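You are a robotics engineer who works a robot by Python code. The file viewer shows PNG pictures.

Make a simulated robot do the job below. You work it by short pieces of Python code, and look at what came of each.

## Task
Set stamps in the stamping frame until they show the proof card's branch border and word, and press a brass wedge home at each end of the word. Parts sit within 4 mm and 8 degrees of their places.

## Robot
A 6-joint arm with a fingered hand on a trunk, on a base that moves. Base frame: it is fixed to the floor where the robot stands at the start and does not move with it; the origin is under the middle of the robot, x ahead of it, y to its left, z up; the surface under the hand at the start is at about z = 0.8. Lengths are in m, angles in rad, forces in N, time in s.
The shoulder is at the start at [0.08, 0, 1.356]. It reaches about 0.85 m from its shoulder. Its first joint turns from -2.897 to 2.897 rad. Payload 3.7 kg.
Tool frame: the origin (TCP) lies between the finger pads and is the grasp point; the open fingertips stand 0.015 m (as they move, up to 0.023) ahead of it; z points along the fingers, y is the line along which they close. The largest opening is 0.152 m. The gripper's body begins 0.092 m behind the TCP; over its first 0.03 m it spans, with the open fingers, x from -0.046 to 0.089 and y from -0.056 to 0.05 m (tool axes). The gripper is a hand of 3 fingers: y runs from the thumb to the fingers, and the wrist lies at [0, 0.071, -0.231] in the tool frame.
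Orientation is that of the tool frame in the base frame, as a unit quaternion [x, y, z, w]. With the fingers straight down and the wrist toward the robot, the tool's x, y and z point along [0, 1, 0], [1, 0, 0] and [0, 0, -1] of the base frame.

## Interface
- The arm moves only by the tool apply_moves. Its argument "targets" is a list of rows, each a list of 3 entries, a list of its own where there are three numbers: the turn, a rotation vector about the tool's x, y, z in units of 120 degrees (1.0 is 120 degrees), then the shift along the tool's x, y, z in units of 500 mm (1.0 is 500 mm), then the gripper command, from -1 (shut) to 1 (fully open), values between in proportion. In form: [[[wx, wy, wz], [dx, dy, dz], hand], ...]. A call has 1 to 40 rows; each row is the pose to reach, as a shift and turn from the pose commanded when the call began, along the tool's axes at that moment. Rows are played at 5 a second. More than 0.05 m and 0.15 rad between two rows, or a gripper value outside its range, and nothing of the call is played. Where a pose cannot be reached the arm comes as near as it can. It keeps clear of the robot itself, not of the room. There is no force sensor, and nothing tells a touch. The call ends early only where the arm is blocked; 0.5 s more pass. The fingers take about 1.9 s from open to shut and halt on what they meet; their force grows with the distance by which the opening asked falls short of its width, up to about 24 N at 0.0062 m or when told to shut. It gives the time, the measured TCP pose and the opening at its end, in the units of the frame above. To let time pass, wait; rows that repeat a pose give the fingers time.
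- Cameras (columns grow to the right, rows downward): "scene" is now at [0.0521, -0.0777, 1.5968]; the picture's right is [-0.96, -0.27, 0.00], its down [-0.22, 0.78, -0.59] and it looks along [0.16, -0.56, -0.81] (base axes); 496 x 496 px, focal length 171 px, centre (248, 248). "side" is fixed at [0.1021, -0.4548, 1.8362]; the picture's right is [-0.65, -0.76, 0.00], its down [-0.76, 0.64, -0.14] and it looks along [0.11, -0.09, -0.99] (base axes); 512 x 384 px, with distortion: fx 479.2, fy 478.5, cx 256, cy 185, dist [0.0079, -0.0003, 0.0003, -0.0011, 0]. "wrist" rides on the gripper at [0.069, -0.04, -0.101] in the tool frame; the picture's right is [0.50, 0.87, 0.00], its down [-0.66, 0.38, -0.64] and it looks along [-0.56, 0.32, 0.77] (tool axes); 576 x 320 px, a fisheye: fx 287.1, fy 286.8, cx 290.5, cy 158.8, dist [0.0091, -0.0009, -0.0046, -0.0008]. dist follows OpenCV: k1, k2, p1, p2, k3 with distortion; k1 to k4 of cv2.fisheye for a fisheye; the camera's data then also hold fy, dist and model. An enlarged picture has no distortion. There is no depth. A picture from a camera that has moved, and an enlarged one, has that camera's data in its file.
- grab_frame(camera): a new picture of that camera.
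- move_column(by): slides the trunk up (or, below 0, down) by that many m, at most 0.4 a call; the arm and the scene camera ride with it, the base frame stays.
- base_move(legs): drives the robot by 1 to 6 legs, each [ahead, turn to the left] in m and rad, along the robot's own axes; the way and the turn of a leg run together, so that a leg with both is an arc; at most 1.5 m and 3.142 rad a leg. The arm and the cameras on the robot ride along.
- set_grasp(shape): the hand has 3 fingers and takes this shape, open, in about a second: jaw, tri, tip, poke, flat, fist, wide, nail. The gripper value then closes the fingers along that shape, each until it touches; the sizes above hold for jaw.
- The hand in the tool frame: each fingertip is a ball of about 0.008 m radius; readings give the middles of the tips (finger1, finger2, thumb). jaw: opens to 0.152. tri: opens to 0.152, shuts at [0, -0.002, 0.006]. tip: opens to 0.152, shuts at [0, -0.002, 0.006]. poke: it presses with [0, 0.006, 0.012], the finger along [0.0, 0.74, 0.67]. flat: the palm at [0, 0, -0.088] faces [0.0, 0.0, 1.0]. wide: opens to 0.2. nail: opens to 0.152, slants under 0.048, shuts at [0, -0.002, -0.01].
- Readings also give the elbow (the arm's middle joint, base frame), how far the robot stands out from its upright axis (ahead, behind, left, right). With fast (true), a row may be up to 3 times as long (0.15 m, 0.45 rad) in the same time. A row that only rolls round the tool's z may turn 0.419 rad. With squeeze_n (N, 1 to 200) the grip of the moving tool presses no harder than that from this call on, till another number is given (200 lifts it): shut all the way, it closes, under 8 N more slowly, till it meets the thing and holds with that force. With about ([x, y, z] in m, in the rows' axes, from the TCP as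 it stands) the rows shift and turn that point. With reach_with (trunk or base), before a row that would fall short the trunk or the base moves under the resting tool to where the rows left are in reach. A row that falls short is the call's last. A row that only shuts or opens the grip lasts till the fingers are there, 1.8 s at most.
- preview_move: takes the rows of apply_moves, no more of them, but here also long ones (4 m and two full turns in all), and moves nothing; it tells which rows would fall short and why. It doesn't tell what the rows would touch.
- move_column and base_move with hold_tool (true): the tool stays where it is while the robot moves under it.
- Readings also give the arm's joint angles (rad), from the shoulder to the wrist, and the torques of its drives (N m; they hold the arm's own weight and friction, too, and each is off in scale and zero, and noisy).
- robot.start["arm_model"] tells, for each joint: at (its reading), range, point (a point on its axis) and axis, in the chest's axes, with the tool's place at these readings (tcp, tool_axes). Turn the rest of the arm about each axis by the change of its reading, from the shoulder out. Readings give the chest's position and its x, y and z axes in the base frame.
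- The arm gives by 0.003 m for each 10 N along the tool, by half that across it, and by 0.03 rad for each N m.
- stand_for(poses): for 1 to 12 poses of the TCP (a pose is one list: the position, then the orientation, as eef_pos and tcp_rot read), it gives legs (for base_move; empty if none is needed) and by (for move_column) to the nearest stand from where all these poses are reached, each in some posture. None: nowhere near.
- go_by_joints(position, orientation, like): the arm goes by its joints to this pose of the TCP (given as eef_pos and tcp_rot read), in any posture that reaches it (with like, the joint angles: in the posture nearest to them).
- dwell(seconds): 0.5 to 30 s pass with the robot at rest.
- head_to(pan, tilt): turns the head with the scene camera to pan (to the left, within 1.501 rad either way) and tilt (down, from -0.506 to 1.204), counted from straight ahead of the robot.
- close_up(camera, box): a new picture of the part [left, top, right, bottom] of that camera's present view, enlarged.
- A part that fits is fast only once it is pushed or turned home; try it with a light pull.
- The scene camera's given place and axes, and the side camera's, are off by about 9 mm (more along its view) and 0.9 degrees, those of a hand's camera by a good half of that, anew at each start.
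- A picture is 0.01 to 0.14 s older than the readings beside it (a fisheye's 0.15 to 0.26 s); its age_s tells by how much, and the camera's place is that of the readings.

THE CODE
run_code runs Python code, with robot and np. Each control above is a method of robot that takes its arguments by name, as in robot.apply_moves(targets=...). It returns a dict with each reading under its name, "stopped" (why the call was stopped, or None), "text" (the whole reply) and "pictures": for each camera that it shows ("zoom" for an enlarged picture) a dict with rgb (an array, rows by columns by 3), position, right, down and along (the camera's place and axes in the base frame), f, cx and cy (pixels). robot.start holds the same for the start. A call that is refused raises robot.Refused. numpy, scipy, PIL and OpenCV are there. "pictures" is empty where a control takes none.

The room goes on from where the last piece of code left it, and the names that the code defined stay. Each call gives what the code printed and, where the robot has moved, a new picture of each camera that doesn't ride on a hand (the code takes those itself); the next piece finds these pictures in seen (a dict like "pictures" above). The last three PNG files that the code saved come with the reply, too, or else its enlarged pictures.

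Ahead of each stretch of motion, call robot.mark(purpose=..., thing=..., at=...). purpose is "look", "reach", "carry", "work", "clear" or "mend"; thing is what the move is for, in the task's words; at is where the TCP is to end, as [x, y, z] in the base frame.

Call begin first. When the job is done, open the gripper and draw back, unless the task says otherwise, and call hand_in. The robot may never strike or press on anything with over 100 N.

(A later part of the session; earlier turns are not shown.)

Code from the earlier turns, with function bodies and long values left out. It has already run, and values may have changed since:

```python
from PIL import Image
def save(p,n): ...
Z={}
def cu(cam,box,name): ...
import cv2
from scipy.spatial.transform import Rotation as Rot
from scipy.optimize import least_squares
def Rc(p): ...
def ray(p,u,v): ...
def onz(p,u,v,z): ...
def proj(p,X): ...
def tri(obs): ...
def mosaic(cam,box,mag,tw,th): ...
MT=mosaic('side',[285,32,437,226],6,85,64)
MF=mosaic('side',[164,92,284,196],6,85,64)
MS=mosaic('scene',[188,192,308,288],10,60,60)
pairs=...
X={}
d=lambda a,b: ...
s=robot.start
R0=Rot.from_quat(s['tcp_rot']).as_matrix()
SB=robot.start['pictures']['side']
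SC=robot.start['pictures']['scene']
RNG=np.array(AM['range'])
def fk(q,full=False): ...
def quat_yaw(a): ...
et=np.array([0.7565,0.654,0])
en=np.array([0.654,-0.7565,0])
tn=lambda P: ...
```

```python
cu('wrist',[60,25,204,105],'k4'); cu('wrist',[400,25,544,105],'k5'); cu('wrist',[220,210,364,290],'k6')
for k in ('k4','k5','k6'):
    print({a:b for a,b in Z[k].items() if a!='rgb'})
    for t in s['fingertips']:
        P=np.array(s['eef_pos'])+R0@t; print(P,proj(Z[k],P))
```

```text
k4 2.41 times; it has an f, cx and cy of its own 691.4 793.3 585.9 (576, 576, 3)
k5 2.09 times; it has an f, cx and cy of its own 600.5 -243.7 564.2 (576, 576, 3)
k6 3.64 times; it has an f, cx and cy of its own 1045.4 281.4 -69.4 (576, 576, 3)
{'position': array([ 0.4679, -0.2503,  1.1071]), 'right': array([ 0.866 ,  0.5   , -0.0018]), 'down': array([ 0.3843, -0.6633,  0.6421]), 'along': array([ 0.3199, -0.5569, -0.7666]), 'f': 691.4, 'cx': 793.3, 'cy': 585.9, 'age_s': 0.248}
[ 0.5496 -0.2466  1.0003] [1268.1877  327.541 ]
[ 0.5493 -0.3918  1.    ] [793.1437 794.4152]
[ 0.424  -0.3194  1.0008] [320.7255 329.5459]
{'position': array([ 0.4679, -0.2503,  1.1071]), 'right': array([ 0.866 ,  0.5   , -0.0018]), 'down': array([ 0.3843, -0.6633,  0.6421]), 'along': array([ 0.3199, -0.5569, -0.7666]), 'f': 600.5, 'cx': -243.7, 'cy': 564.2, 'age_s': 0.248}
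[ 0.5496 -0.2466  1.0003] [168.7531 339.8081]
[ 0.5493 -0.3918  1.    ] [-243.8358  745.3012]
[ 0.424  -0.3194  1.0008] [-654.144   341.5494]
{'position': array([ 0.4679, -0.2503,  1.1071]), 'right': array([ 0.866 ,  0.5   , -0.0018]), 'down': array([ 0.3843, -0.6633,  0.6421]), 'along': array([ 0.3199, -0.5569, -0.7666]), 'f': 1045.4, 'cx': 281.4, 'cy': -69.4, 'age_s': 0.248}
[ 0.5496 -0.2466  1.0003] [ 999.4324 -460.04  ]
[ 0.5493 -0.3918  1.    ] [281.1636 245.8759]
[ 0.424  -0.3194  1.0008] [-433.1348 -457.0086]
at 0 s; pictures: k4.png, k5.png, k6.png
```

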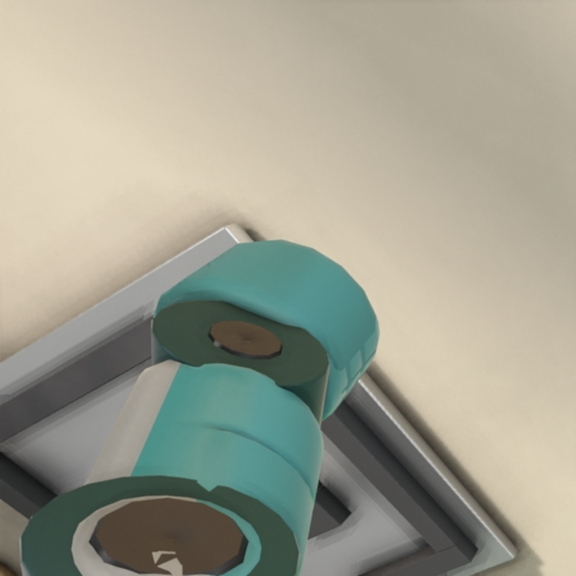

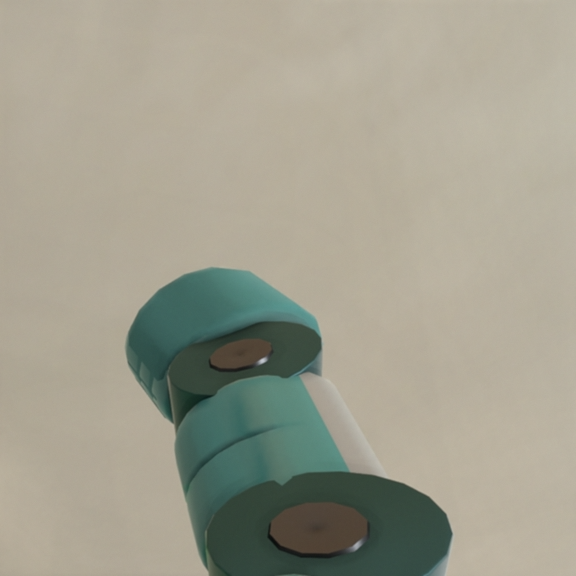

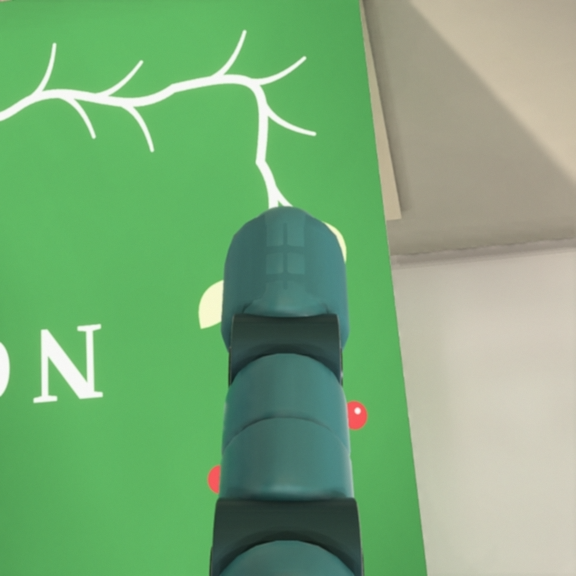

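```python
from scipy import ndimage as ndi
def greenmask(rgb):
    a=rgb.astype(float); return (a[...,1]-a[...,0])
def quads(P,minA,thr=8):
    g=cv2.GaussianBlur(greenmask(P['rgb']),(0,0),0.8)
    m=g>thr
    m=cv2.morphologyEx(m.astype('u1'),cv2.MORPH_CLOSE,np.ones((11,11),'u1')); m=ndi.binary_fill_holes(m)
    lab,n=ndi.label(m); out=[]
    for i in range(1,n+1):
        k=(lab==i)
        if k.sum()<minA or k.sum()>20000: continue
        c=max(cv2.findContours(k.astype('u1'),cv2.RETR_EXTERNAL,cv2.CHAIN_APPROX_NONE)[0],key=len)
        h=cv2.convexHull(c)
        for e in np.linspace(2,20,40):
            ap=cv2.approxPolyDP(h,e,True)
            if len(ap)<=4: break
        if len(ap)!=4: continue
        out.append(ap[:,0].astype(float))
    return out
def refine_quad(P,Q,rng=4.,feat=None):
    g=cv2.GaussianBlur(greenmask(P['rgb']) if feat is None else feat,(0,0),0.7)
    for it in range(2):
        c=Q.mean(0);L=[]
        for i in range(4):
            a,b=Q[i],Q[(i+1)%4];t=(b-a)/np.linalg.norm(b-a);n=np.array([t[1],-t[0]])
            if n@(a-c)<0:n=-n
            pts=[];ss=np.arange(-rng,rng+.01,.25)
            for f in np.linspace(.1,.9,33):
                p=a+f*(b-a);xy=p+ss[:,None]*n
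                v=ndi.map_coordinates(g,[xy[:,1],xy[:,0]],order=1)
                hi,lo=v[:4].mean(),v[-4:].mean()
                if hi-lo<25: continue
                pts.append(p+n*(ss[0]+np.clip((v-lo)/(hi-lo),0,1).sum()*.25-.125))
            pts=np.array(pts)
            if len(pts)<5: L.append((n,n@a)); continue
            vx,vy,x0,y0=cv2.fitLine(pts.astype('f4'),cv2.DIST_HUBER,0.3,.01,.01)[:,0]
            nn=np.array([vy,-vx]);L.append((nn,nn@[x0,y0]))
        Q=np.array([np.linalg.solve([L[i-1][0],L[i][0]],[L[i-1][1],L[i][1]]) for i in range(4)])
    return Q
QT=[refine_quad(MT,q)+.5 for q in quads(MT,1500)]; QS=[refine_quad(MS,q)+.5 for q in quads(MS,500)]
print(len(QT),len(QS))
im=MS['rgb'].copy()
for q in QS: cv2.polylines(im,[((q-.5)*16).astype('i4')],True,(255,0,255),1,cv2.LINE_AA,4)
Image.fromarray(im[130:700,420:1080]).resize((1320,1140),Image.LANCZOS).save('o.png')
for q in QT:
    W=np.array([onz(MT,u,v,.79) for u,v in q]); print(q.mean(0).round(),tn(W.mean(0)),np.linalg.norm(W-np.roll(W,1,0),axis=1)*1000)
```

```text
20 21
[264. 112.] [-0.3141  0.8927  0.79  ] [17.1812 27.0607 17.3007 27.144 ]
[599. 205.] [-0.4454  0.8753  0.79  ] [32.7157 32.6082 32.7843 32.7268]
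[351. 260.] [-0.3546  0.839   0.79  ] [32.7714 32.6691 32.8443 32.643 ]
[731. 311.] [-0.4996  0.8414  0.79  ] [32.6831 32.5015 32.7773 32.5552]
[215. 338.] [-0.3079  0.8003  0.79  ] [32.8072 32.6095 32.8385 32.6435]
[580. 352.] [-0.4449  0.8163  0.79  ] [32.7341 32.5639 32.8014 32.6755]
[357. 474.] [-0.368   0.7562  0.79  ] [32.666  32.6003 32.7512 32.4868]
[623. 515.] [-0.4685  0.7558  0.79  ] [32.683 32.473 32.727 32.574]
[221. 516.] [-0.3195  0.7318  0.79  ] [32.6179 32.851  32.6321 32.7096]
[744. 568.] [-0.5157  0.7425  0.79  ] [26.9688 17.0547 27.0979 17.2161]
[491. 635.] [-0.4251  0.7023  0.79  ] [32.726  32.5041 32.7489 32.5512]
[276. 655.] [-0.347   0.6824  0.79  ] [32.7488 32.5604 32.7496 32.4941]
[150. 764.] [-0.3066  0.634   0.79  ] [32.6219 32.5946 32.672  32.5108]
[705. 788.] [-0.5106  0.657   0.79  ] [32.6063 32.5126 32.6813 32.4998]
[541. 803.] [-0.4513  0.6419  0.79  ] [32.6263 32.5095 32.6712 32.534 ]
[373. 879.] [-0.3936  0.6042  0.79  ] [32.5632 32.5123 32.5786 32.5603]
[149. 913.] [-0.314   0.5789  0.79  ] [32.4979 32.5324 32.6631 32.5314]
[704. 946.] [-0.5168  0.5982  0.79  ] [27.0093 17.1447 27.0191 17.127 ]
[524. 990.] [-0.4535  0.5718  0.79  ] [32.5432 32.5483 32.5258 32.4416]
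[ 337. 1006.] [-0.3867  0.5555  0.79  ] [17.1171 26.884  17.1797 26.8435]
at 0 s; pictures: o.png
```

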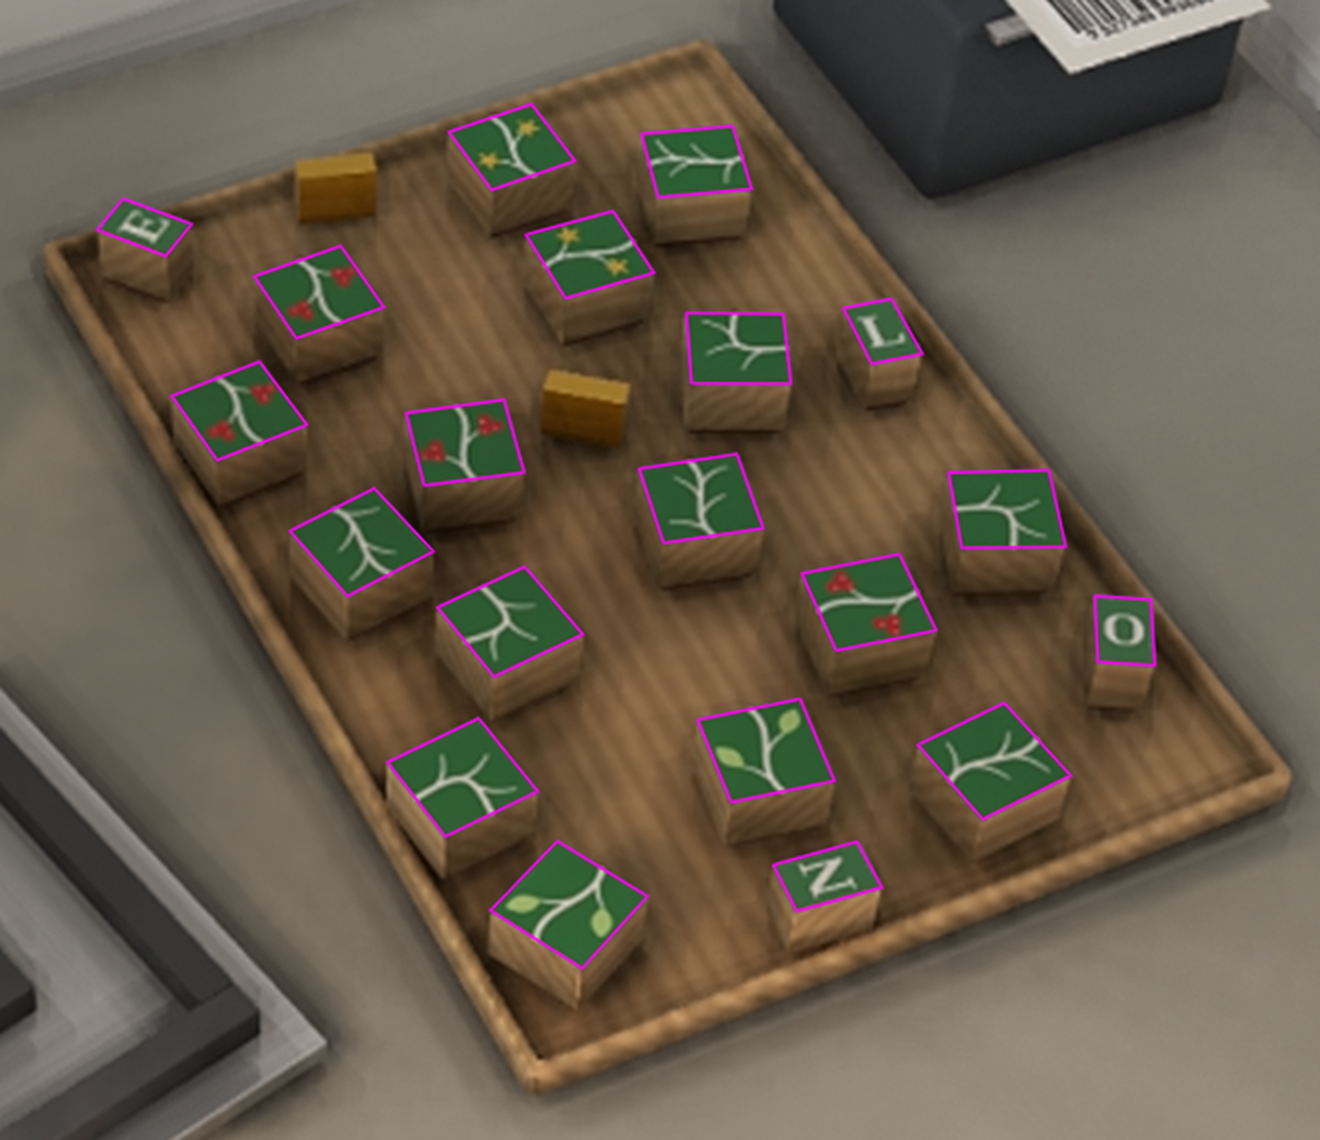

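```python
def adj(p,d):
    R=Rot.from_rotvec(d[3:6]).as_matrix()@Rc(p); q=dict(p); q['position']=np.array(p['position'])+d[:3]; q['right'],q['down'],q['along']=R.T; return q
ties=[]
for q in QT:
    W=np.array([onz(MT,u,v,.787) for u,v in q]); pr=proj(MS,W)
    j=np.argmin([np.linalg.norm(x.mean(0)-pr.mean(0)) for x in QS]); qs=QS[j]
    off=qs.mean(0)-pr.mean(0)
    for k in range(4): ties.append((q[k],qs[np.argmin(np.linalg.norm(qs-(pr[k]+off),axis=1))]))
ties=np.array(ties)
tips=[np.array(s['eef_pos'])+R0@t for t in s['fingertips']]
rim=[(28,330),(50,262),(101,197),(165,158),(240,146),(310,164),(366,212),(404,283),(412,350)]
def onzv(p,uv,z):
    d=np.c_[(uv[:,0]-p['cx'])/p['f'],(uv[:,1]-p['cy'])/p['f'],np.ones(len(uv))]@Rc(p).T; o=np.array(p['position']); return o+d*((z-o[2])/d[:,2])[:,None]
def res(x):
    a,b=x[:6],x[6:12]; r=[]
    W=onzv(adj(MT,a),ties[:,0],x[12]); r+=list(((proj(adj(MS,b),W)-ties[:,1])/0.7).ravel())
    for keys,z in ((('plTL','plTR','plBR','plBL'),x[13]),(('wTL','wTR','wBR','wBL','iTL','iTR','iBR','iBL'),x[14])):
        for k in keys:
            (p1,u1,v1),(p2,u2,v2)=pairs[k]; r+=list((proj(adj(p2,b),onz(adj(p1,a),u1+.5,v1+.5,z))-[u2+.5,v2+.5])/1.5)
    r+=list((proj(adj(Z['k1'],a),tips[1])-[268,152])/5); r+=list((proj(adj(Z['k2'],a),tips[2])-[305,250])/5)
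    r+=list((proj(adj(Z['k3'],b),tips[2])-[333,364])/4); r+=list((proj(adj(Z['k3'],b),tips[1])-[188,182])/4)
    W=onzv(adj(Z['u3'],a),np.array(rim,float),x[15]); r+=list((np.hypot(W[:,0],W[:,1])-x[16])/0.003); r.append((x[16]-.262)/.01)
    r+=list(a[:3]/.006)+list(a[3:]/.01)+list(b[:3]/.006)+list(b[3:]/.01)
    return np.array(r)
x0=np.r_[np.zeros(12),.787,.765,.78,.28,.26]
sol=least_squares(res,x0,x_scale=.01); xb=sol.x; print(xb); print(np.round(res(xb)[160:],1), np.std(res(xb)[:160]))
print(np.sqrt(np.diag(np.linalg.inv(sol.jac.T@sol.jac))))
DS,DC=xb[:6],xb[6:12]
SBa=adj(SB,DS)
print('edge',[onz(adj(Z['u3'],DS),u,v,xb[13]-.004) for u,v in((0,45),(511,128))],[onz(adj(Z['low'],DS),u,v,xb[13]-.004) for u,v in((0,175),(511,256))])
print('foot',onz(adj(Z['u3'],DS),431,203,0.0),onz(adj(Z['u6'],DS),32,122,0.0))
print('panel foot',onz(adj(Z['u4'],DC),192,327,0.0))
```

```text
[ 0.0048  0.0025 -0.008  -0.0034  0.0118 -0.0022 -0.0064 -0.0071  0.0006 -0.0138  0.0029 -0.0084  0.8337  0.8122  0.8252  0.2129  0.2651]
[ 0.2 -1.   0.7 -0.8  0.7  0.5 -0.1  1.2 -0.5 -1.3  1.6 -2.5  0.3  0.3  0.7  1.6 -0.5 -1.9  0.1 -0.   0.1  1.1 -0.1  2.3  0.4  1.9 -0.4 -1.8 -0.4 -0.9  0.5  0.7  1.
 -0.3 -1.1 -0.4  0.5  1.2 -0.2 -0.3 -0.4  0.3  0.8  0.4 -1.3 -0.3  1.2 -0.2 -1.1 -1.2  0.1 -1.4  0.3 -0.8] 0.2762684632445828
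[0.0036 0.0037 0.0034 0.0042 0.0032 0.0044 0.0024 0.0028 0.0027 0.0019 0.0015 0.0044 0.0039 0.0041 0.004  0.0198 0.0026]
edge [array([ 0.3693, -0.1763,  0.8082]), array([ 0.0144, -0.4799,  0.8082])] [array([ 0.3852, -0.1621,  0.8082]), array([-0.1921, -0.66  ,  0.8082])]
foot [-0.0652 -0.3276  0.    ] [-0.2392 -0.5823  0.    ]
panel foot [-0.2643 -0.7528  0.    ]
at 0 s; pictures: none, as the robot has not moved
```

```python
e0,e1=np.array([0.3852,-0.1621,0]),np.array([-0.1921,-0.66,0])
et=(e0-e1)/np.linalg.norm(e0-e1); en=np.array([et[1],-et[0],0]); print(et,en,'edge n',e0@en)
print('foot',tn(np.array([-0.0652,-0.3276,0])),tn(np.array([-0.2392,-0.5823,0])),'panel',tn(np.array([-0.2643,-0.7528,0])))
for z in (0.05,0.08,0.1): print('low shelf',z,tn(onz(adj(Z['u4'],DC),207,298,z)),tn(onz(adj(Z['u1'],DC),175,358,z)),tn(onz(adj(Z['u5'],DC),106,370,z)))
for z in (0.4,0.43,0.45): print('up shelf',z,tn(onz(adj(Z['u4'],DC),284,182,z)))
print('stool',tn(tri([(SBa,316,376),(adj(SC,DC),311,338)])[0]))
names=['E','star1','berryA','twigA','berryB','star2','berryC','cornA','twigB','L','twigC','cornB','cornC','cornD','berryD','leafA','leafB','O','twigD','N']
MTa=adj(MT,DS); MFa=adj(MF,DS); MSa=adj(MS,DC)
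B=0.02*et+0.095*en
for nme,q in zip(names,QT):
    W=onzv(MTa,q,xb[12]); c=W.mean(0); print(nme,c,tn(c),round(np.linalg.norm((c-B)[:2]),3),np.linalg.norm(W-np.roll(W,1,0),axis=1)*1000)
for u,v in ((452,137),(487,476)):
    c=onz(MTa,u,v,xb[12]); print('wedge',c,tn(c),np.linalg.norm((c-B)[:2]))
for k,v in pairs.items():
    X[k],e=tri([(adj(v[0][0],DS),v[0][1]+.5,v[0][2]+.5),(adj(v[1][0],DC),v[1][1]+.5,v[1][2]+.5)]); print(k,X[k],tn(X[k]),round(np.linalg.norm((X[k]-B)[:2]),3),e)
```

```text
[0.7573 0.6531 0.    ] [ 0.6531 -0.7573  0.    ] edge n 0.3743305245627822
foot [-0.2633  0.2055  0.    ] [-0.5614  0.2847  0.    ] panel [-0.6918  0.3974  0.    ]
low shelf 0.05 [-0.7112  0.4116  0.05  ] [-0.071   0.4126  0.05  ] [1.3973 0.4274 0.05  ]
low shelf 0.08 [-0.6978  0.4054  0.08  ] [-0.0701  0.4064  0.08  ] [1.3698 0.421  0.08  ]
low shelf 0.1 [-0.6889  0.4013  0.1   ] [-0.0694  0.4023  0.1   ] [1.3515 0.4167 0.1   ]
up shelf 0.4 [-0.7067  0.4107  0.4   ]
up shelf 0.43 [-0.6896  0.4028  0.43  ]
up shelf 0.45 [-0.6781  0.3975  0.45  ]
stool [-0.4518  0.0923  0.4284]
E [ 0.326  -0.8604  0.8337] [-0.3151  0.8645  0.8337] 0.839 [16.3417 25.606  16.4598 25.6822]
star1 [ 0.221  -0.93    0.8337] [-0.4401  0.8486  0.8337] 0.883 [31.0264 31.0795 31.1018 31.1976]
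berryA [ 0.2637 -0.8472  0.8337] [-0.3536  0.8138  0.8337] 0.81 [31.06   31.0824 31.1399 31.0625]
twigA [ 0.1609 -0.9396  0.8337] [-0.4918  0.8166  0.8337] 0.885 [31.0691 30.9747 31.1702 31.0268]
berryB [ 0.2733 -0.7903  0.8337] [-0.3092  0.7769  0.8337] 0.757 [31.0867 31.0046 31.1267 31.0425]
star2 [ 0.1847 -0.8873  0.8337] [-0.4396  0.7926  0.8337] 0.835 [31.0697 31.0385 31.1443 31.1491]
berryC [ 0.2029 -0.7961  0.8337] [-0.3663  0.7353  0.8337] 0.748 [31.0213 31.0082 31.1143 30.9019]
cornA [ 0.1302 -0.8585  0.8337] [-0.4621  0.7352  0.8337] 0.801 [31.0962 30.9296 31.1495 31.0255]
twigB [ 0.2226 -0.7483  0.8337] [-0.3201  0.712   0.8337] 0.705 [31.0356 31.1581 31.0555 31.0142]
L [ 0.088  -0.8785  0.8337] [-0.5071  0.7227  0.8337] 0.82 [25.6459 16.2815 25.7732 16.4364]
twigC [ 0.1283 -0.793   0.8337] [-0.4207  0.6843  0.8337] 0.736 [31.1063 30.9703 31.1396 31.0173]
cornB [ 0.1722 -0.73    0.8337] [-0.3463  0.6653  0.8337] 0.678 [31.0806 31.0015 31.0917 30.9445]
cornC [ 0.1713 -0.6699  0.8337] [-0.3078  0.6192  0.8337] 0.618 [30.9624 31.0138 31.0203 30.9401]
cornD [ 0.0384 -0.8137  0.8337] [-0.5023  0.6413  0.8337] 0.756 [31.0478 31.03   31.1313 31.0177]
berryD [ 0.0719 -0.7658  0.8337] [-0.4457  0.6269  0.8337] 0.707 [31.0279 31.0127 31.0821 31.0389]
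leafA [ 0.0902 -0.7027  0.8337] [-0.3907  0.591   0.8337] 0.644 [30.9591 30.9841 30.9852 31.0326]
leafB [ 0.1318 -0.6349  0.8337] [-0.3148  0.5669  0.8337] 0.579 [30.9322 30.9069 31.0987 30.8984]
O [-0.0026 -0.7753  0.8337] [-0.5083  0.5854  0.8337] 0.721 [25.7416 16.3677 25.7561 16.3502]
twigD [ 0.0268 -0.7167  0.8337] [-0.4478  0.5602  0.8337] 0.66 [30.9602 31.0719 30.9539 30.9759]
N [ 0.0649 -0.6633  0.8337] [-0.3841  0.5447  0.8337] 0.605 [16.2778 25.6282 16.3423 25.5911]
wedge [ 0.2747 -0.9064  0.8337] [-0.3839  0.8658  0.8337] 0.8702192380221377
wedge [ 0.1723 -0.831   0.8337] [-0.4123  0.7418  0.8337] 0.7779168192416038
plTL [ 0.4539 -0.5233  0.8102] [0.0019 0.6928 0.8102] 0.598 [array([-0.1, -0.1]), array([0.1, 0. ])]
plTR [ 0.3299 -0.6916  0.8104] [-0.2019  0.7392  0.8104] 0.681 [array([-0.6, -0.4]), array([0.4, 0. ])]
plBR [ 0.1877 -0.5854  0.8131] [-0.2402  0.5659  0.8131] 0.538 [array([-0.7, -0.6]), array([0.6, 0.1])]
plBL [ 0.3112 -0.4183  0.8144] [-0.0375  0.52    0.8144] 0.429 [array([-0., -0.]), array([0., 0.])]
wTL [ 0.4358 -0.5264  0.8229] [-0.0138  0.6833  0.8229] 0.589 [array([0.6, 0.4]), array([-0.5, -0. ])]
wTR [ 0.3282 -0.6741  0.82  ] [-0.1918  0.7248  0.82  ] 0.664 [array([-1.3, -0.9]), array([1. , 0.1])]
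wBR [ 0.2058 -0.5826  0.8257] [-0.2247  0.5756  0.8257] 0.539 [array([-0.3, -0.2]), array([0.3, 0. ])]
wBL [ 0.3143 -0.4362  0.828 ] [-0.0469  0.5356  0.828 ] 0.446 [array([-0.8, -0.5]), array([0.7, 0. ])]
iTL [ 0.3745 -0.5354  0.8218] [-0.0661  0.65    0.8218] 0.562 [array([0.7, 0.4]), array([-0.5, -0.1])]
iTR [ 0.3173 -0.6112  0.8252] [-0.1589  0.6701  0.8252] 0.602 [array([-0.1, -0. ]), array([0., 0.])]
iBR [ 0.2668 -0.5732  0.8273] [-0.1723  0.6083  0.8273] 0.548 [array([-0.2, -0.1]), array([0.2, 0. ])]
iBL [ 0.3224 -0.4974  0.8294] [-0.0807  0.5872  0.8294] 0.502 [array([-0.1, -0.1]), array([0.1, 0. ])]
trTL [ 0.3594 -0.8619  0.8126] [-0.2907  0.8874  0.8126] 0.851 [array([0.8, 0.6]), array([-0.6, -0.1])]
trTR [ 0.1728 -1.0241  0.8097] [-0.538   0.8884  0.8097] 0.97 [array([2.7, 2.1]), array([-1.8, -0.1])]
trBR [-0.0564 -0.7508  0.8125] [-0.533   0.5317  0.8125] 0.705 [array([-1.5, -1.4]), array([1.2, 0.1])]
trBL [ 0.1296 -0.5914  0.8122] [-0.2881  0.5325  0.8122] 0.535 [array([0.4, 0.3]), array([-0.3, -0. ])]
leafA [ 0.1514 -0.6244  0.832 ] [-0.2932  0.5717  0.832 ] 0.57 [array([-0.2, -0.2]), array([0.2, 0. ])]
leafB [ 0.139  -0.6549  0.8342] [-0.3225  0.5867  0.8342] 0.599 [array([1.2, 1. ]), array([-1. , -0.1])]
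leafC [ 0.1123 -0.644   0.8346] [-0.3356  0.561   0.8346] 0.586 [array([0.5, 0.5]), array([-0.4, -0. ])]
leafD [ 0.1241 -0.6136  0.8343] [-0.3068  0.5457  0.8343] 0.557 [array([-1.4, -1.2]), array([1.2, 0.1])]
L [ 0.0884 -0.878   0.834 ] [-0.5065  0.7227  0.834 ] 0.819 [array([0.2, 0.1]), array([-0.1, -0. ])]
O [-0.0026 -0.7752  0.8344] [-0.5083  0.5853  0.8344] 0.721 [array([-0.2, -0.1]), array([0.1, 0. ])]
E [ 0.3256 -0.8602  0.834 ] [-0.3152  0.8641  0.834 ] 0.839 [array([-0.2, -0.1]), array([0.1, 0. ])]
at 0 s; pictures: none, as the robot has not moved
```

```python
_,RT0,P0,A0=fk(np.zeros(7),True); TC0=fk(np.zeros(7))[0]
SH=P0[1]; EL=P0[2]; WR=P0[4]; WT=RT0.T@(WR-TC0)
L1=np.hypot(EL[0]-SH[0],EL[2]-SH[2]); L2=np.hypot(WR[0]-EL[0],WR[2]-EL[2])
a1=np.arctan2(EL[0]-SH[0],-(EL[2]-SH[2])); a2=np.arctan2(WR[0]-EL[0],-(WR[2]-EL[2])); print(L1,L2,a1,a2,WT)
def Rz(a): return np.array([[np.cos(a),-np.sin(a),0],[np.sin(a),np.cos(a),0],[0,0,1]])
def Ry(a): return np.array([[np.cos(a),0,np.sin(a)],[0,1,0],[-np.sin(a),0,np.cos(a)]])
def Ryaw(a):
    y=np.array([np.cos(a),np.sin(a),0]);z=np.array([0,0,-1.]);return np.array([np.cross(y,z),y,z]).T
wrap=lambda a:(a+np.pi)%(2*np.pi)-np.pi
def ik(P,R,chest,head):
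    Rb=Rz(head); p=Rb.T@(np.asarray(P)-chest); R=Rb.T@R
    w=p+R@WT-SH; q1=-np.arctan2(w[1],w[0]); rho=np.hypot(w[0],w[1]); D=np.linalg.norm(w)
    c=(D*D-L1*L1-L2*L2)/(2*L1*L2)
    if abs(c)>1: return []
    out=[]
    for sg in (1,-1):
        e=sg*np.arccos(c); q4=e-(a2-a1); th=np.arctan2(rho,-w[2])-np.arctan2(L2*np.sin(e),L1+L2*np.cos(e)); q2=th-a1
        M=(Rz(-q1)@Ry(-(q2+q4))).T@R@RT0.T   # = Rz(-q5)Ry(-q6)Rz(-q7)
        for s2 in (1,-1):
            b=s2*np.arccos(np.clip(M[2,2],-1,1)); al=np.arctan2(s2*M[1,2],s2*M[0,2]); ga=np.arctan2(s2*M[2,1],-s2*M[2,0])
            q=np.array([q1,q2,0,q4,-al,-b,-ga])
            m=np.minimum(q-RNG[:,0],RNG[:,1]-q); m[2]=9
            if m.min()>0:
                el=chest+Rb@(SH+Rz(-q1)@np.array([L1*np.sin(th),0,-L1*np.cos(th)])); out.append((q,m.min(),el,D))
    return out
print(ik(s['eef_pos'],R0,np.array(s['chest position']),0.0))
for zs in (1.03,1.08,1.15,1.22,1.30):
    print('shoulder z',zs)
    for rho in (0.35,0.40,0.45,0.5,0.55,0.6,0.63,0.66):
        line='';ez=9
        for ps in range(0,181,10):
            so=[x for x in ik([0.08+rho,0,0.836],Ryaw(np.pi+np.radians(ps)),np.array([0,0,zs]),0) if x[0][5]<0 and x[0][3]>0.2]
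            line+='#' if so else '.'
            if so: ez=min(ez,so[0][2][2])
        print('  ',rho,line,round(ez,3))
```

```text
0.34320151195048515 0.2639737886918589 0.10231056756553682 -0.13318738918427375 [ 0.0001  0.0707 -0.2306]
[]
shoulder z 1.03
   0.35 ................... 9
   0.4 ................... 9
   0.45 ................... 9
   0.5 ................... 9
   0.55 ..#####............ 0.873
   0.6 .#########......... 0.907
   0.63 .######............ 0.937
   0.66 .###............... 0.984
shoulder z 1.08
   0.35 ................... 9
   0.4 ................... 9
   0.45 ................... 9
   0.5 ..####............. 0.863
   0.55 ..######........... 0.891
   0.6 .#########......... 0.926
   0.63 .######............ 0.957
   0.66 .###............... 1.003
shoulder z 1.15
   0.35 ................... 9
   0.4 ..##............... 0.855
   0.45 ..####............. 0.874
   0.5 ..######........... 0.897
   0.55 .#########......... 0.924
   0.6 .########.......... 0.963
   0.63 .######............ 0.995
   0.66 .###............... 1.047
shoulder z 1.22
   0.35 .######............ 0.888
   0.4 .######............ 0.901
   0.45 .#######........... 0.918
   0.5 .#########......... 0.94
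   0.55 .###########....... 0.97
   0.6 .#######........... 1.011
   0.63 .#####............. 1.049
   0.66 ................... 9
shoulder z 1.3
   0.35 .########.......... 0.959
   0.4 .#########......... 0.968
   0.45 .##########........ 0.983
   0.5 .##############.... 1.004
   0.55 .#########......... 1.035
   0.6 .#####............. 1.085
   0.63 ................... 9
   0.66 ................... 9
at 0 s; pictures: none, as the robot has not moved
```

```python
MC=mosaic('scene',[136,186,226,262],10,60,60); save(MC,'MC.png')
cards=[]
tiles=[]
ST={}
for nme,q in zip(names,QT):
    W=onzv(MTa,q,xb[12]); c=W.mean(0)
    E_=W-np.roll(W,1,0); ang=np.arctan2(E_[:,1],E_[:,0]); a=np.angle(np.exp(4j*ang).sum())/4
    a0=np.arctan2(et[1],et[0])+np.pi   # picture right
    a=a0+wrap(4*(a-a0))/4
    ST[nme]=dict(c=c,a=a)
def face(P,c,a,half=0.018,n=180):
    g=(np.arange(n)+.5)/n*2*half-half; uu,vv=np.meshgrid(g,g)
    ex=np.array([np.cos(a),np.sin(a),0]);ey=np.array([-np.sin(a),np.cos(a),0])
    pr=proj(P,c+uu[...,None]*ex-vv[...,None]*ey)-.5
    return cv2.remap(P['rgb'],pr[...,0].astype('f4'),pr[...,1].astype('f4'),cv2.INTER_CUBIC)
for nme in names:
    im=face(MTa,ST[nme]['c'],ST[nme]['a']); cv2.putText(im,nme,(2,12),0,.45,(255,255,0),1); tiles.append(im)
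Image.fromarray(np.vstack([np.hstack(tiles[i:i+5]) for i in range(0,20,5)])).save('faces.png')
print({k:round(np.degrees(v['a']),1) for k,v in ST.items()})
```

```text
{'E': np.float64(258.3), 'star1': np.float64(222.1), 'berryA': np.float64(222.0), 'twigA': np.float64(203.0), 'berryB': np.float64(224.2), 'star2': np.float64(217.8), 'berryC': np.float64(205.7), 'cornA': np.float64(195.1), 'twigB': np.float64(229.6), 'L': np.float64(210.6), 'twigC': np.float64(206.6), 'cornB': np.float64(226.9), 'cornC': np.float64(226.8), 'cornD': np.float64(197.0), 'berryD': np.float64(210.2), 'leafA': np.float64(209.9), 'leafB': np.float64(247.2), 'O': np.float64(190.1), 'twigD': np.float64(225.9), 'N': np.float64(213.9)}
at 0 s; pictures: MC.png, faces.png
```

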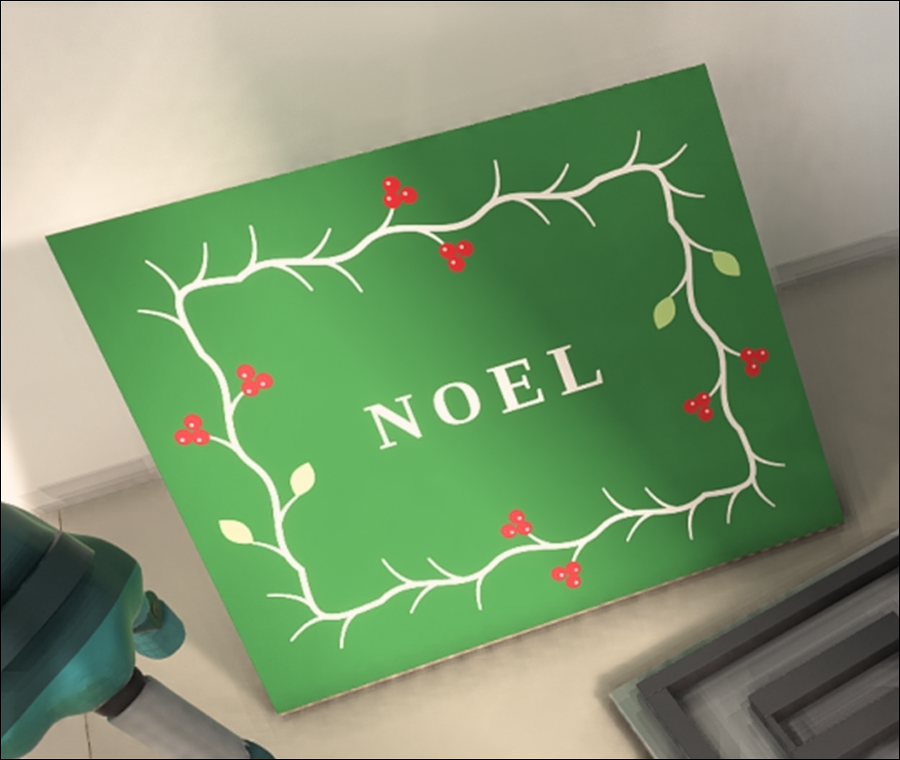

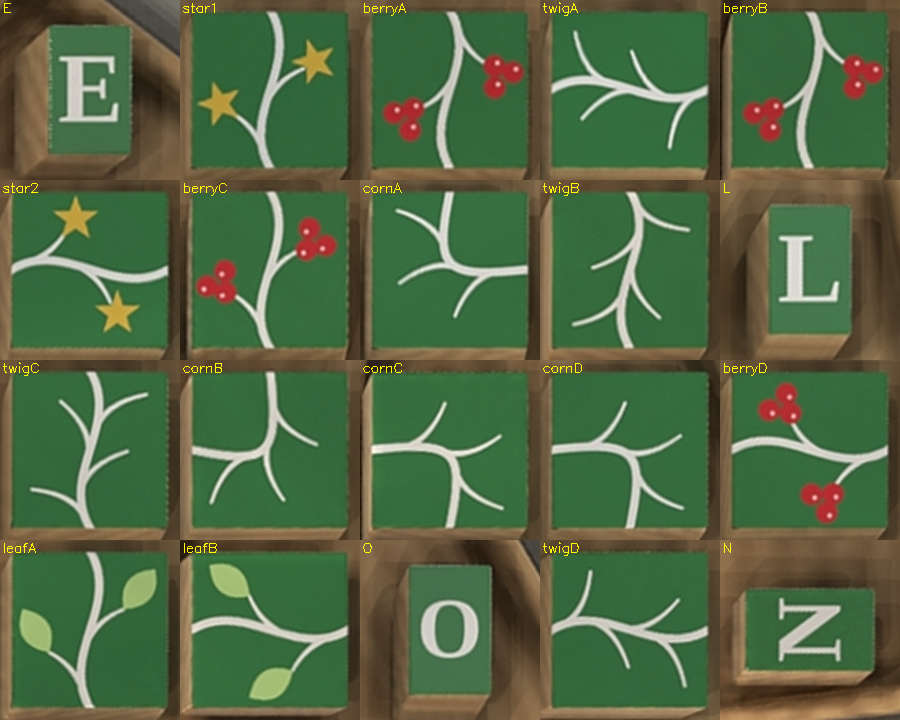

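```python
src=np.float32([[46,237],[706,64],[843,521],[279,714]])
# card pose
MCa=adj(MC,DC)
def cres(x):
    R=Rot.from_rotvec(x[3:6]).as_matrix(); w,h=x[6:8]
    Pp=np.array([[-w,h,0],[w,h,0],[w,-h,0],[-w,-h,0]])@R.T+x[:3]
    r=list((proj(MCa,Pp)-src).ravel())
    r+=list((proj(adj(Z['c2'],DS),Pp[2:])-[[458,297],[39,232]]).ravel()); return r
Rg=np.array([-et,0.5*en+np.array([0,0,.866]),np.cross(-et,0.5*en+np.array([0,0,.866]))]).T
so=least_squares(cres,np.r_[0.8*en+[0,0,.93],Rot.from_matrix(Rg).as_rotvec(),.16,.13]); x=so.x
R=Rot.from_rotvec(x[3:6]).as_matrix(); CARD=np.array([[-x[6],x[7],0],[x[6],x[7],0],[x[6],-x[7],0],[-x[6],-x[7],0]])@R.T+x[:3]
print(so.fun.round(1),x[6:8]*2,[tn(p) for p in CARD])
Wc=900;Hc=int(900*x[7]/x[6])
card=cv2.warpPerspective(MC['rgb'],cv2.getPerspectiveTransform(src,np.float32([[0,0],[Wc,0],[Wc,Hc],[0,Hc]])),(Wc,Hc),flags=cv2.INTER_CUBIC)
turn=dict(berryA=-90,berryB=-90,berryC=90,berryD=180,twigA=180,twigB=-90,twigC=90,twigD=0,leafA=90,leafB=180,cornA=180,cornB=-90,cornC=0,cornD=0,E=0,L=0,O=0,N=-90,star1=90,star2=0)
for k in turn: ST[k]['yaw']=wrap(ST[k]['a']+np.radians(turn[k]))
SL={(-2,1.5):('corn',90),(-1,1.5):('twig',0),(0,1.5):('berry',0),(1,1.5):('twig',0),(2,1.5):('corn',0),(2,.5):('leaf',-90),(2,-.5):('berry',-90),(2,-1.5):('corn',-90),(1,-1.5):('twig',180),(0,-1.5):('berry',180),(-1,-1.5):('twig',180),(-2,-1.5):('corn',180),(-2,-.5):('leaf',90),(-2,.5):('berry',90)}
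lay=np.zeros((Hc,Wc,3),'u1');used={}
for (i,j),(ty,ro) in SL.items():
    n=used.get(ty,0);used[ty]=n+1;k=ty+'ABCD'[n]
    im=face(MTa,ST[k]['c'],ST[k]['yaw']-np.radians(ro),.0155,160); cx,cy=int(Wc/2+i*160),int(Hc/2-j*160); lay[cy-80:cy+80,cx-80:cx+80]=im
for n,k in enumerate('NOEL'):
    im=face(MTa,ST[k]['c'],ST[k]['yaw'],.0155,160)[14:146,38:122]; cx=int(Wc/2+(n-1.5)*84); lay[Hc//2-66:Hc//2+66,cx-42:cx+42]=im
Image.fromarray(np.vstack([card,lay])).save('cmp.png')
```

```text
[-0.  -0.1  0.   0.2  0.7 -0.1  0.1  0.2 -0.8 -0.4  0.  -0.1] [0.3292 0.27  ] [array([0.1694, 0.8927, 1.0432]), array([-0.1598,  0.893 ,  1.0419]), array([-0.159 ,  0.7611,  0.8063]), array([0.1702, 0.7607, 0.8077])]
at 0 s; pictures: cmp.png
```

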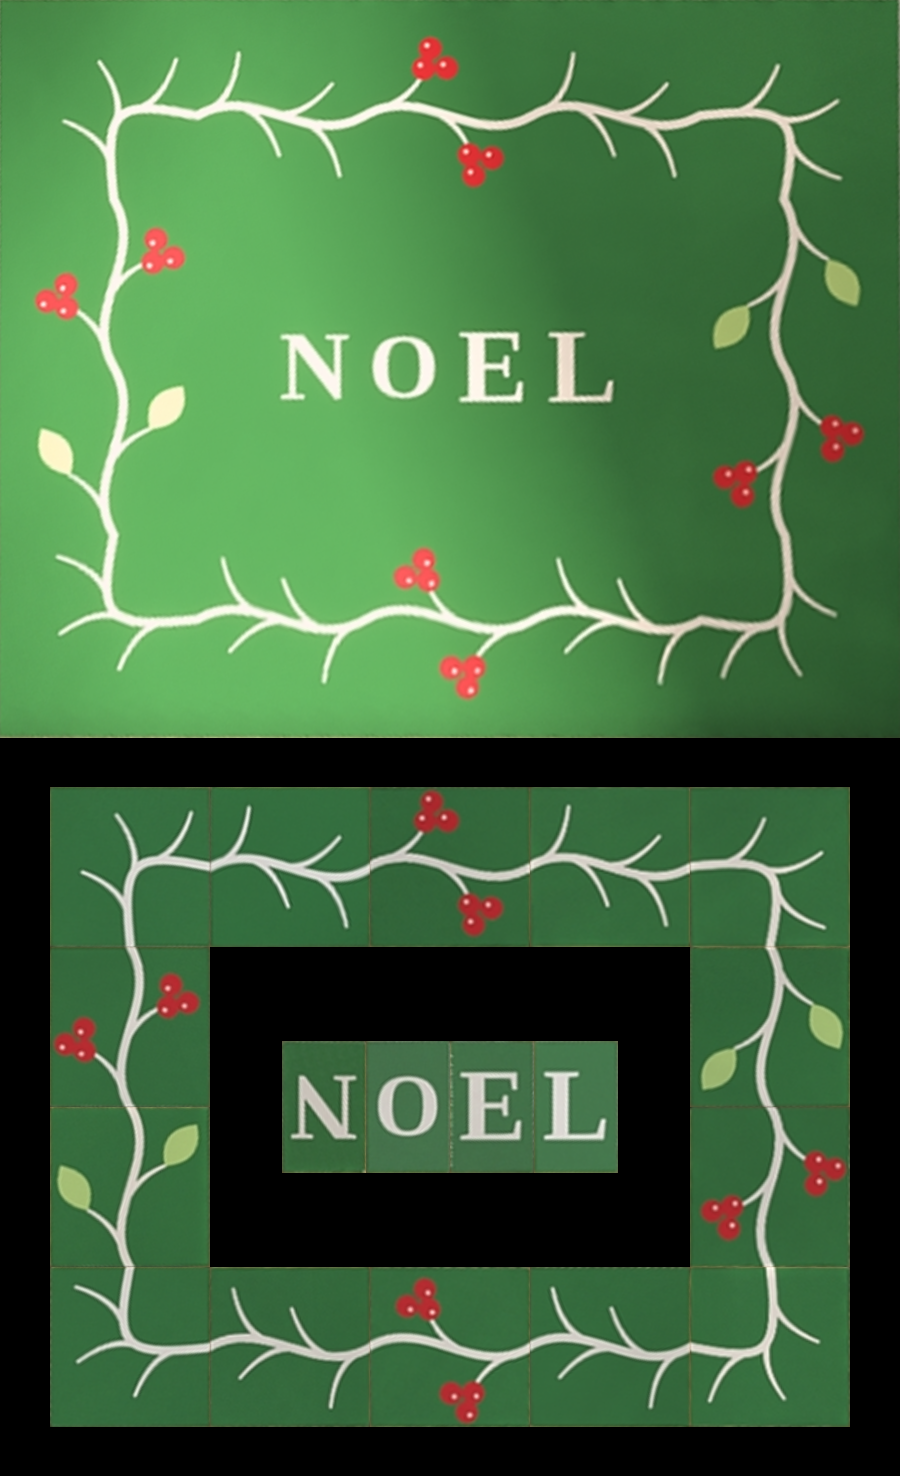

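```python
th=-1.222; ch=0.115; Bp=ch*np.array([np.cos(th/2),np.sin(th/2),0]); print(tn(Bp))
at=Bp+Rz(th)@np.array(s['eef_pos']); print(at,tn(at))
robot.mark(purpose='reach',thing='stamps in the tray',at=[float(v) for v in at])
r=robot.base_move(legs=[[float(ch*(th/2)/np.sin(th/2)),th]]); print(r['text'])
```

```text
[0.0282 0.1115 0.    ]
[-0.0323 -0.6521  1.0065] [-0.4504  0.4727  1.0065]
clock: 3.6
eef_pos: [-0.0327, -0.6511, 1.0059]
tcp_rot: [0.985, 0.172, 0.001, -0.001]
grip_width: 0.152
shape: jaw
fingertips: [[0.0725, 0.0421, 0.006], [-0.0726, 0.0416, 0.0065], [-0.0001, -0.0836, 0.0058]]
joint angles: [0.569, 1.354, 0.0, 0.037, -0.386, -1.981, -0.616]
joint torques: [-0.9, 16.83, 0.48, 4.27, -0.39, -0.66, 0.02]
elbow: [0.0445, -0.4713, 1.3171]
trunk travel left (down, up): [-0.717, 0.123]
robot x, y, heading: [0.0926, -0.0664, -1.224]
stands out: [0.641, 0.268, 0.304, 0.403]
chest position: [0.0928, -0.065, 1.3559]
chest axes: [[0.34, -0.9404, 0.0001], [0.9404, 0.34, -0.0002], [0.0002, 0.0002, 1.0]]
head pan, tilt: [-1.293, 0.944]
at 4 s; pictures: scene, side
```

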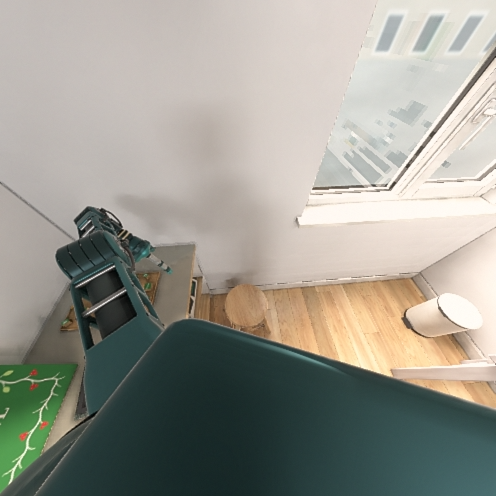

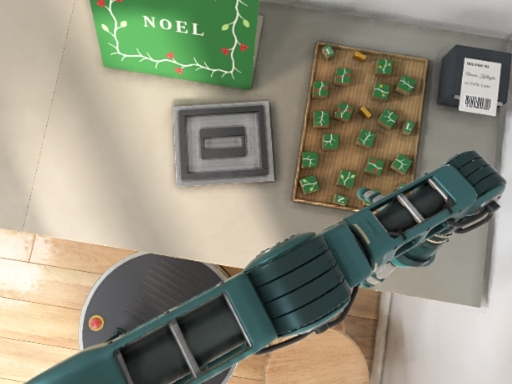

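```python
robot.mark(purpose='look',thing='stamping frame and tray',at=r['eef_pos'])
r=robot.head_to(pan=0.0,tilt=0.85); print(r['text'])
a=robot.grab_frame(camera='wrist'); w1=a['pictures']['wrist']; Image.fromarray(w1['rgb']).resize((1152,640),Image.LANCZOS).save('w1.png')
print({k:v for k,v in w1.items() if k!='rgb'})
```

```text
clock: 5.5
eef_pos: [-0.0329, -0.6514, 1.0059]
tcp_rot: [0.985, 0.172, 0.001, -0.001]
grip_width: 0.152
shape: jaw
fingertips: [[0.0725, 0.0421, 0.006], [-0.0726, 0.0416, 0.0065], [-0.0001, -0.0836, 0.0058]]
joint angles: [0.569, 1.354, 0.0, 0.038, -0.387, -1.981, -0.616]
joint torques: [-0.51, 16.87, 0.41, 4.44, -0.31, -0.63, -0.03]
elbow: [0.0445, -0.4713, 1.3171]
trunk travel left (down, up): [-0.717, 0.123]
robot x, y, heading: [0.0926, -0.0663, -1.224]
stands out: [0.641, 0.268, 0.304, 0.404]
chest position: [0.0925, -0.0652, 1.3559]
chest axes: [[0.3404, -0.9403, -0.0001], [0.9403, 0.3404, 0.0001], [-0.0001, -0.0001, 1.0]]
head pan, tilt: [0.0, 0.852]
{'position': array([ 0.0188, -0.5901,  1.1063]), 'right': array([ 0.7653, -0.6437, -0.0002]), 'down': array([-0.4933, -0.5866,  0.6424]), 'along': array([-0.4136, -0.4915, -0.7664]), 'f': 287.1, 'cx': 290.5, 'cy': 158.8, 'fy': 286.8, 'dist': array([ 0.0091, -0.0009, -0.0046, -0.0008]), 'model': 'fisheye', 'age_s': 0.225}
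at 5 s; pictures: scene, side, w1.png
```

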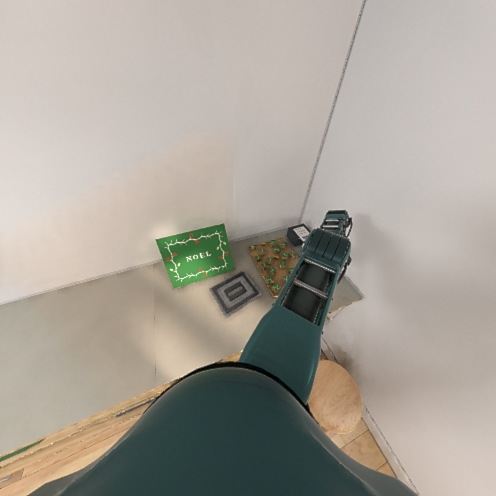

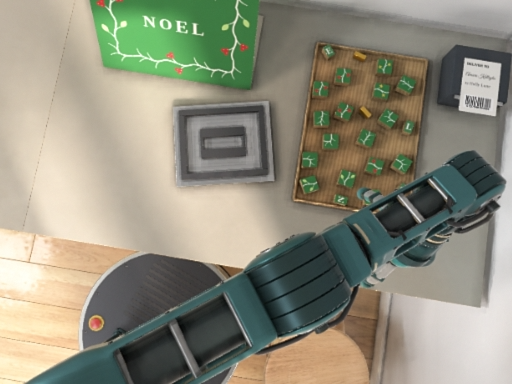

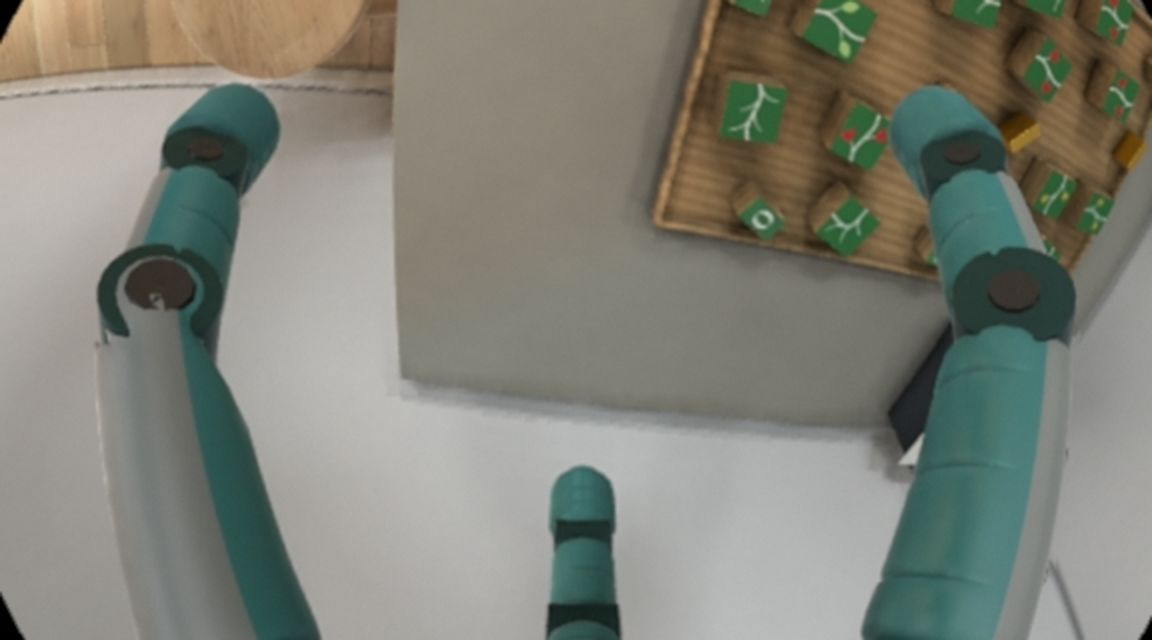

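```python
def mosaic(cam,box,mag,tw,th,base=None):
    base=base or robot.grab_frame(camera=cam)['pictures'][cam]
    l,t,r,b=box; W=int((r-l)*mag);H=int((b-t)*mag)
    P=dict(position=base['position'],right=base['right'],down=base['down'],along=base['along'],f=base['f']*mag,cx=(base['cx']-l)*mag,cy=(base['cy']-t)*mag,cam=cam)
    acc=np.zeros((H,W,3));wt=np.zeros((H,W))
    uu,vv=np.meshgrid(np.arange(W),np.arange(H))
    xs=np.linspace(l,r-tw,max(1,int(np.ceil((r-l-tw)/(tw*0.8)))+1)); ys=np.linspace(t,b-th,max(1,int(np.ceil((b-t-th)/(th*0.8)))+1))
    for x in xs:
        for y in ys:
            z=robot.close_up(camera=cam,box=[int(x),int(y),int(x)+tw,int(y)+th])['pictures']['zoom']
            mx=((uu+.5-P['cx'])/P['f']*z['f']+z['cx']-.5).astype('f4');my=((vv+.5-P['cy'])/P['f']*z['f']+z['cy']-.5).astype('f4')
            im=cv2.remap(z['rgb'],mx,my,cv2.INTER_CUBIC,borderMode=cv2.BORDER_REPLICATE)
            h,w=z['rgb'].shape[:2]
            k=np.clip(np.minimum(np.minimum(mx+1,w-mx),np.minimum(my+1,h-my)),0,40)
            acc+=im*k[...,None];wt+=k
    P['rgb']=(acc/np.maximum(wt,1e-6)[...,None]).astype('u1'); return P
MS2=mosaic('scene',[200,225,315,325],10,60,60); save(MS2,'MS2.png')
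g=lambda im,gm=0.6:(255*(im/255.)**gm).astype('u1')
Image.fromarray(g(MF['rgb'][50:560,60:660])).resize((1500,1275),Image.BICUBIC).save('MFb.png')
cu('side',[335,90,385,128],'wd')
```

```text
wd 10.10 times; it has an f, cx and cy of its own 4839.8 -795.1 960.8 (384, 512, 3)
at 5 s; pictures: MS2.png, MFb.png, wd.png
```

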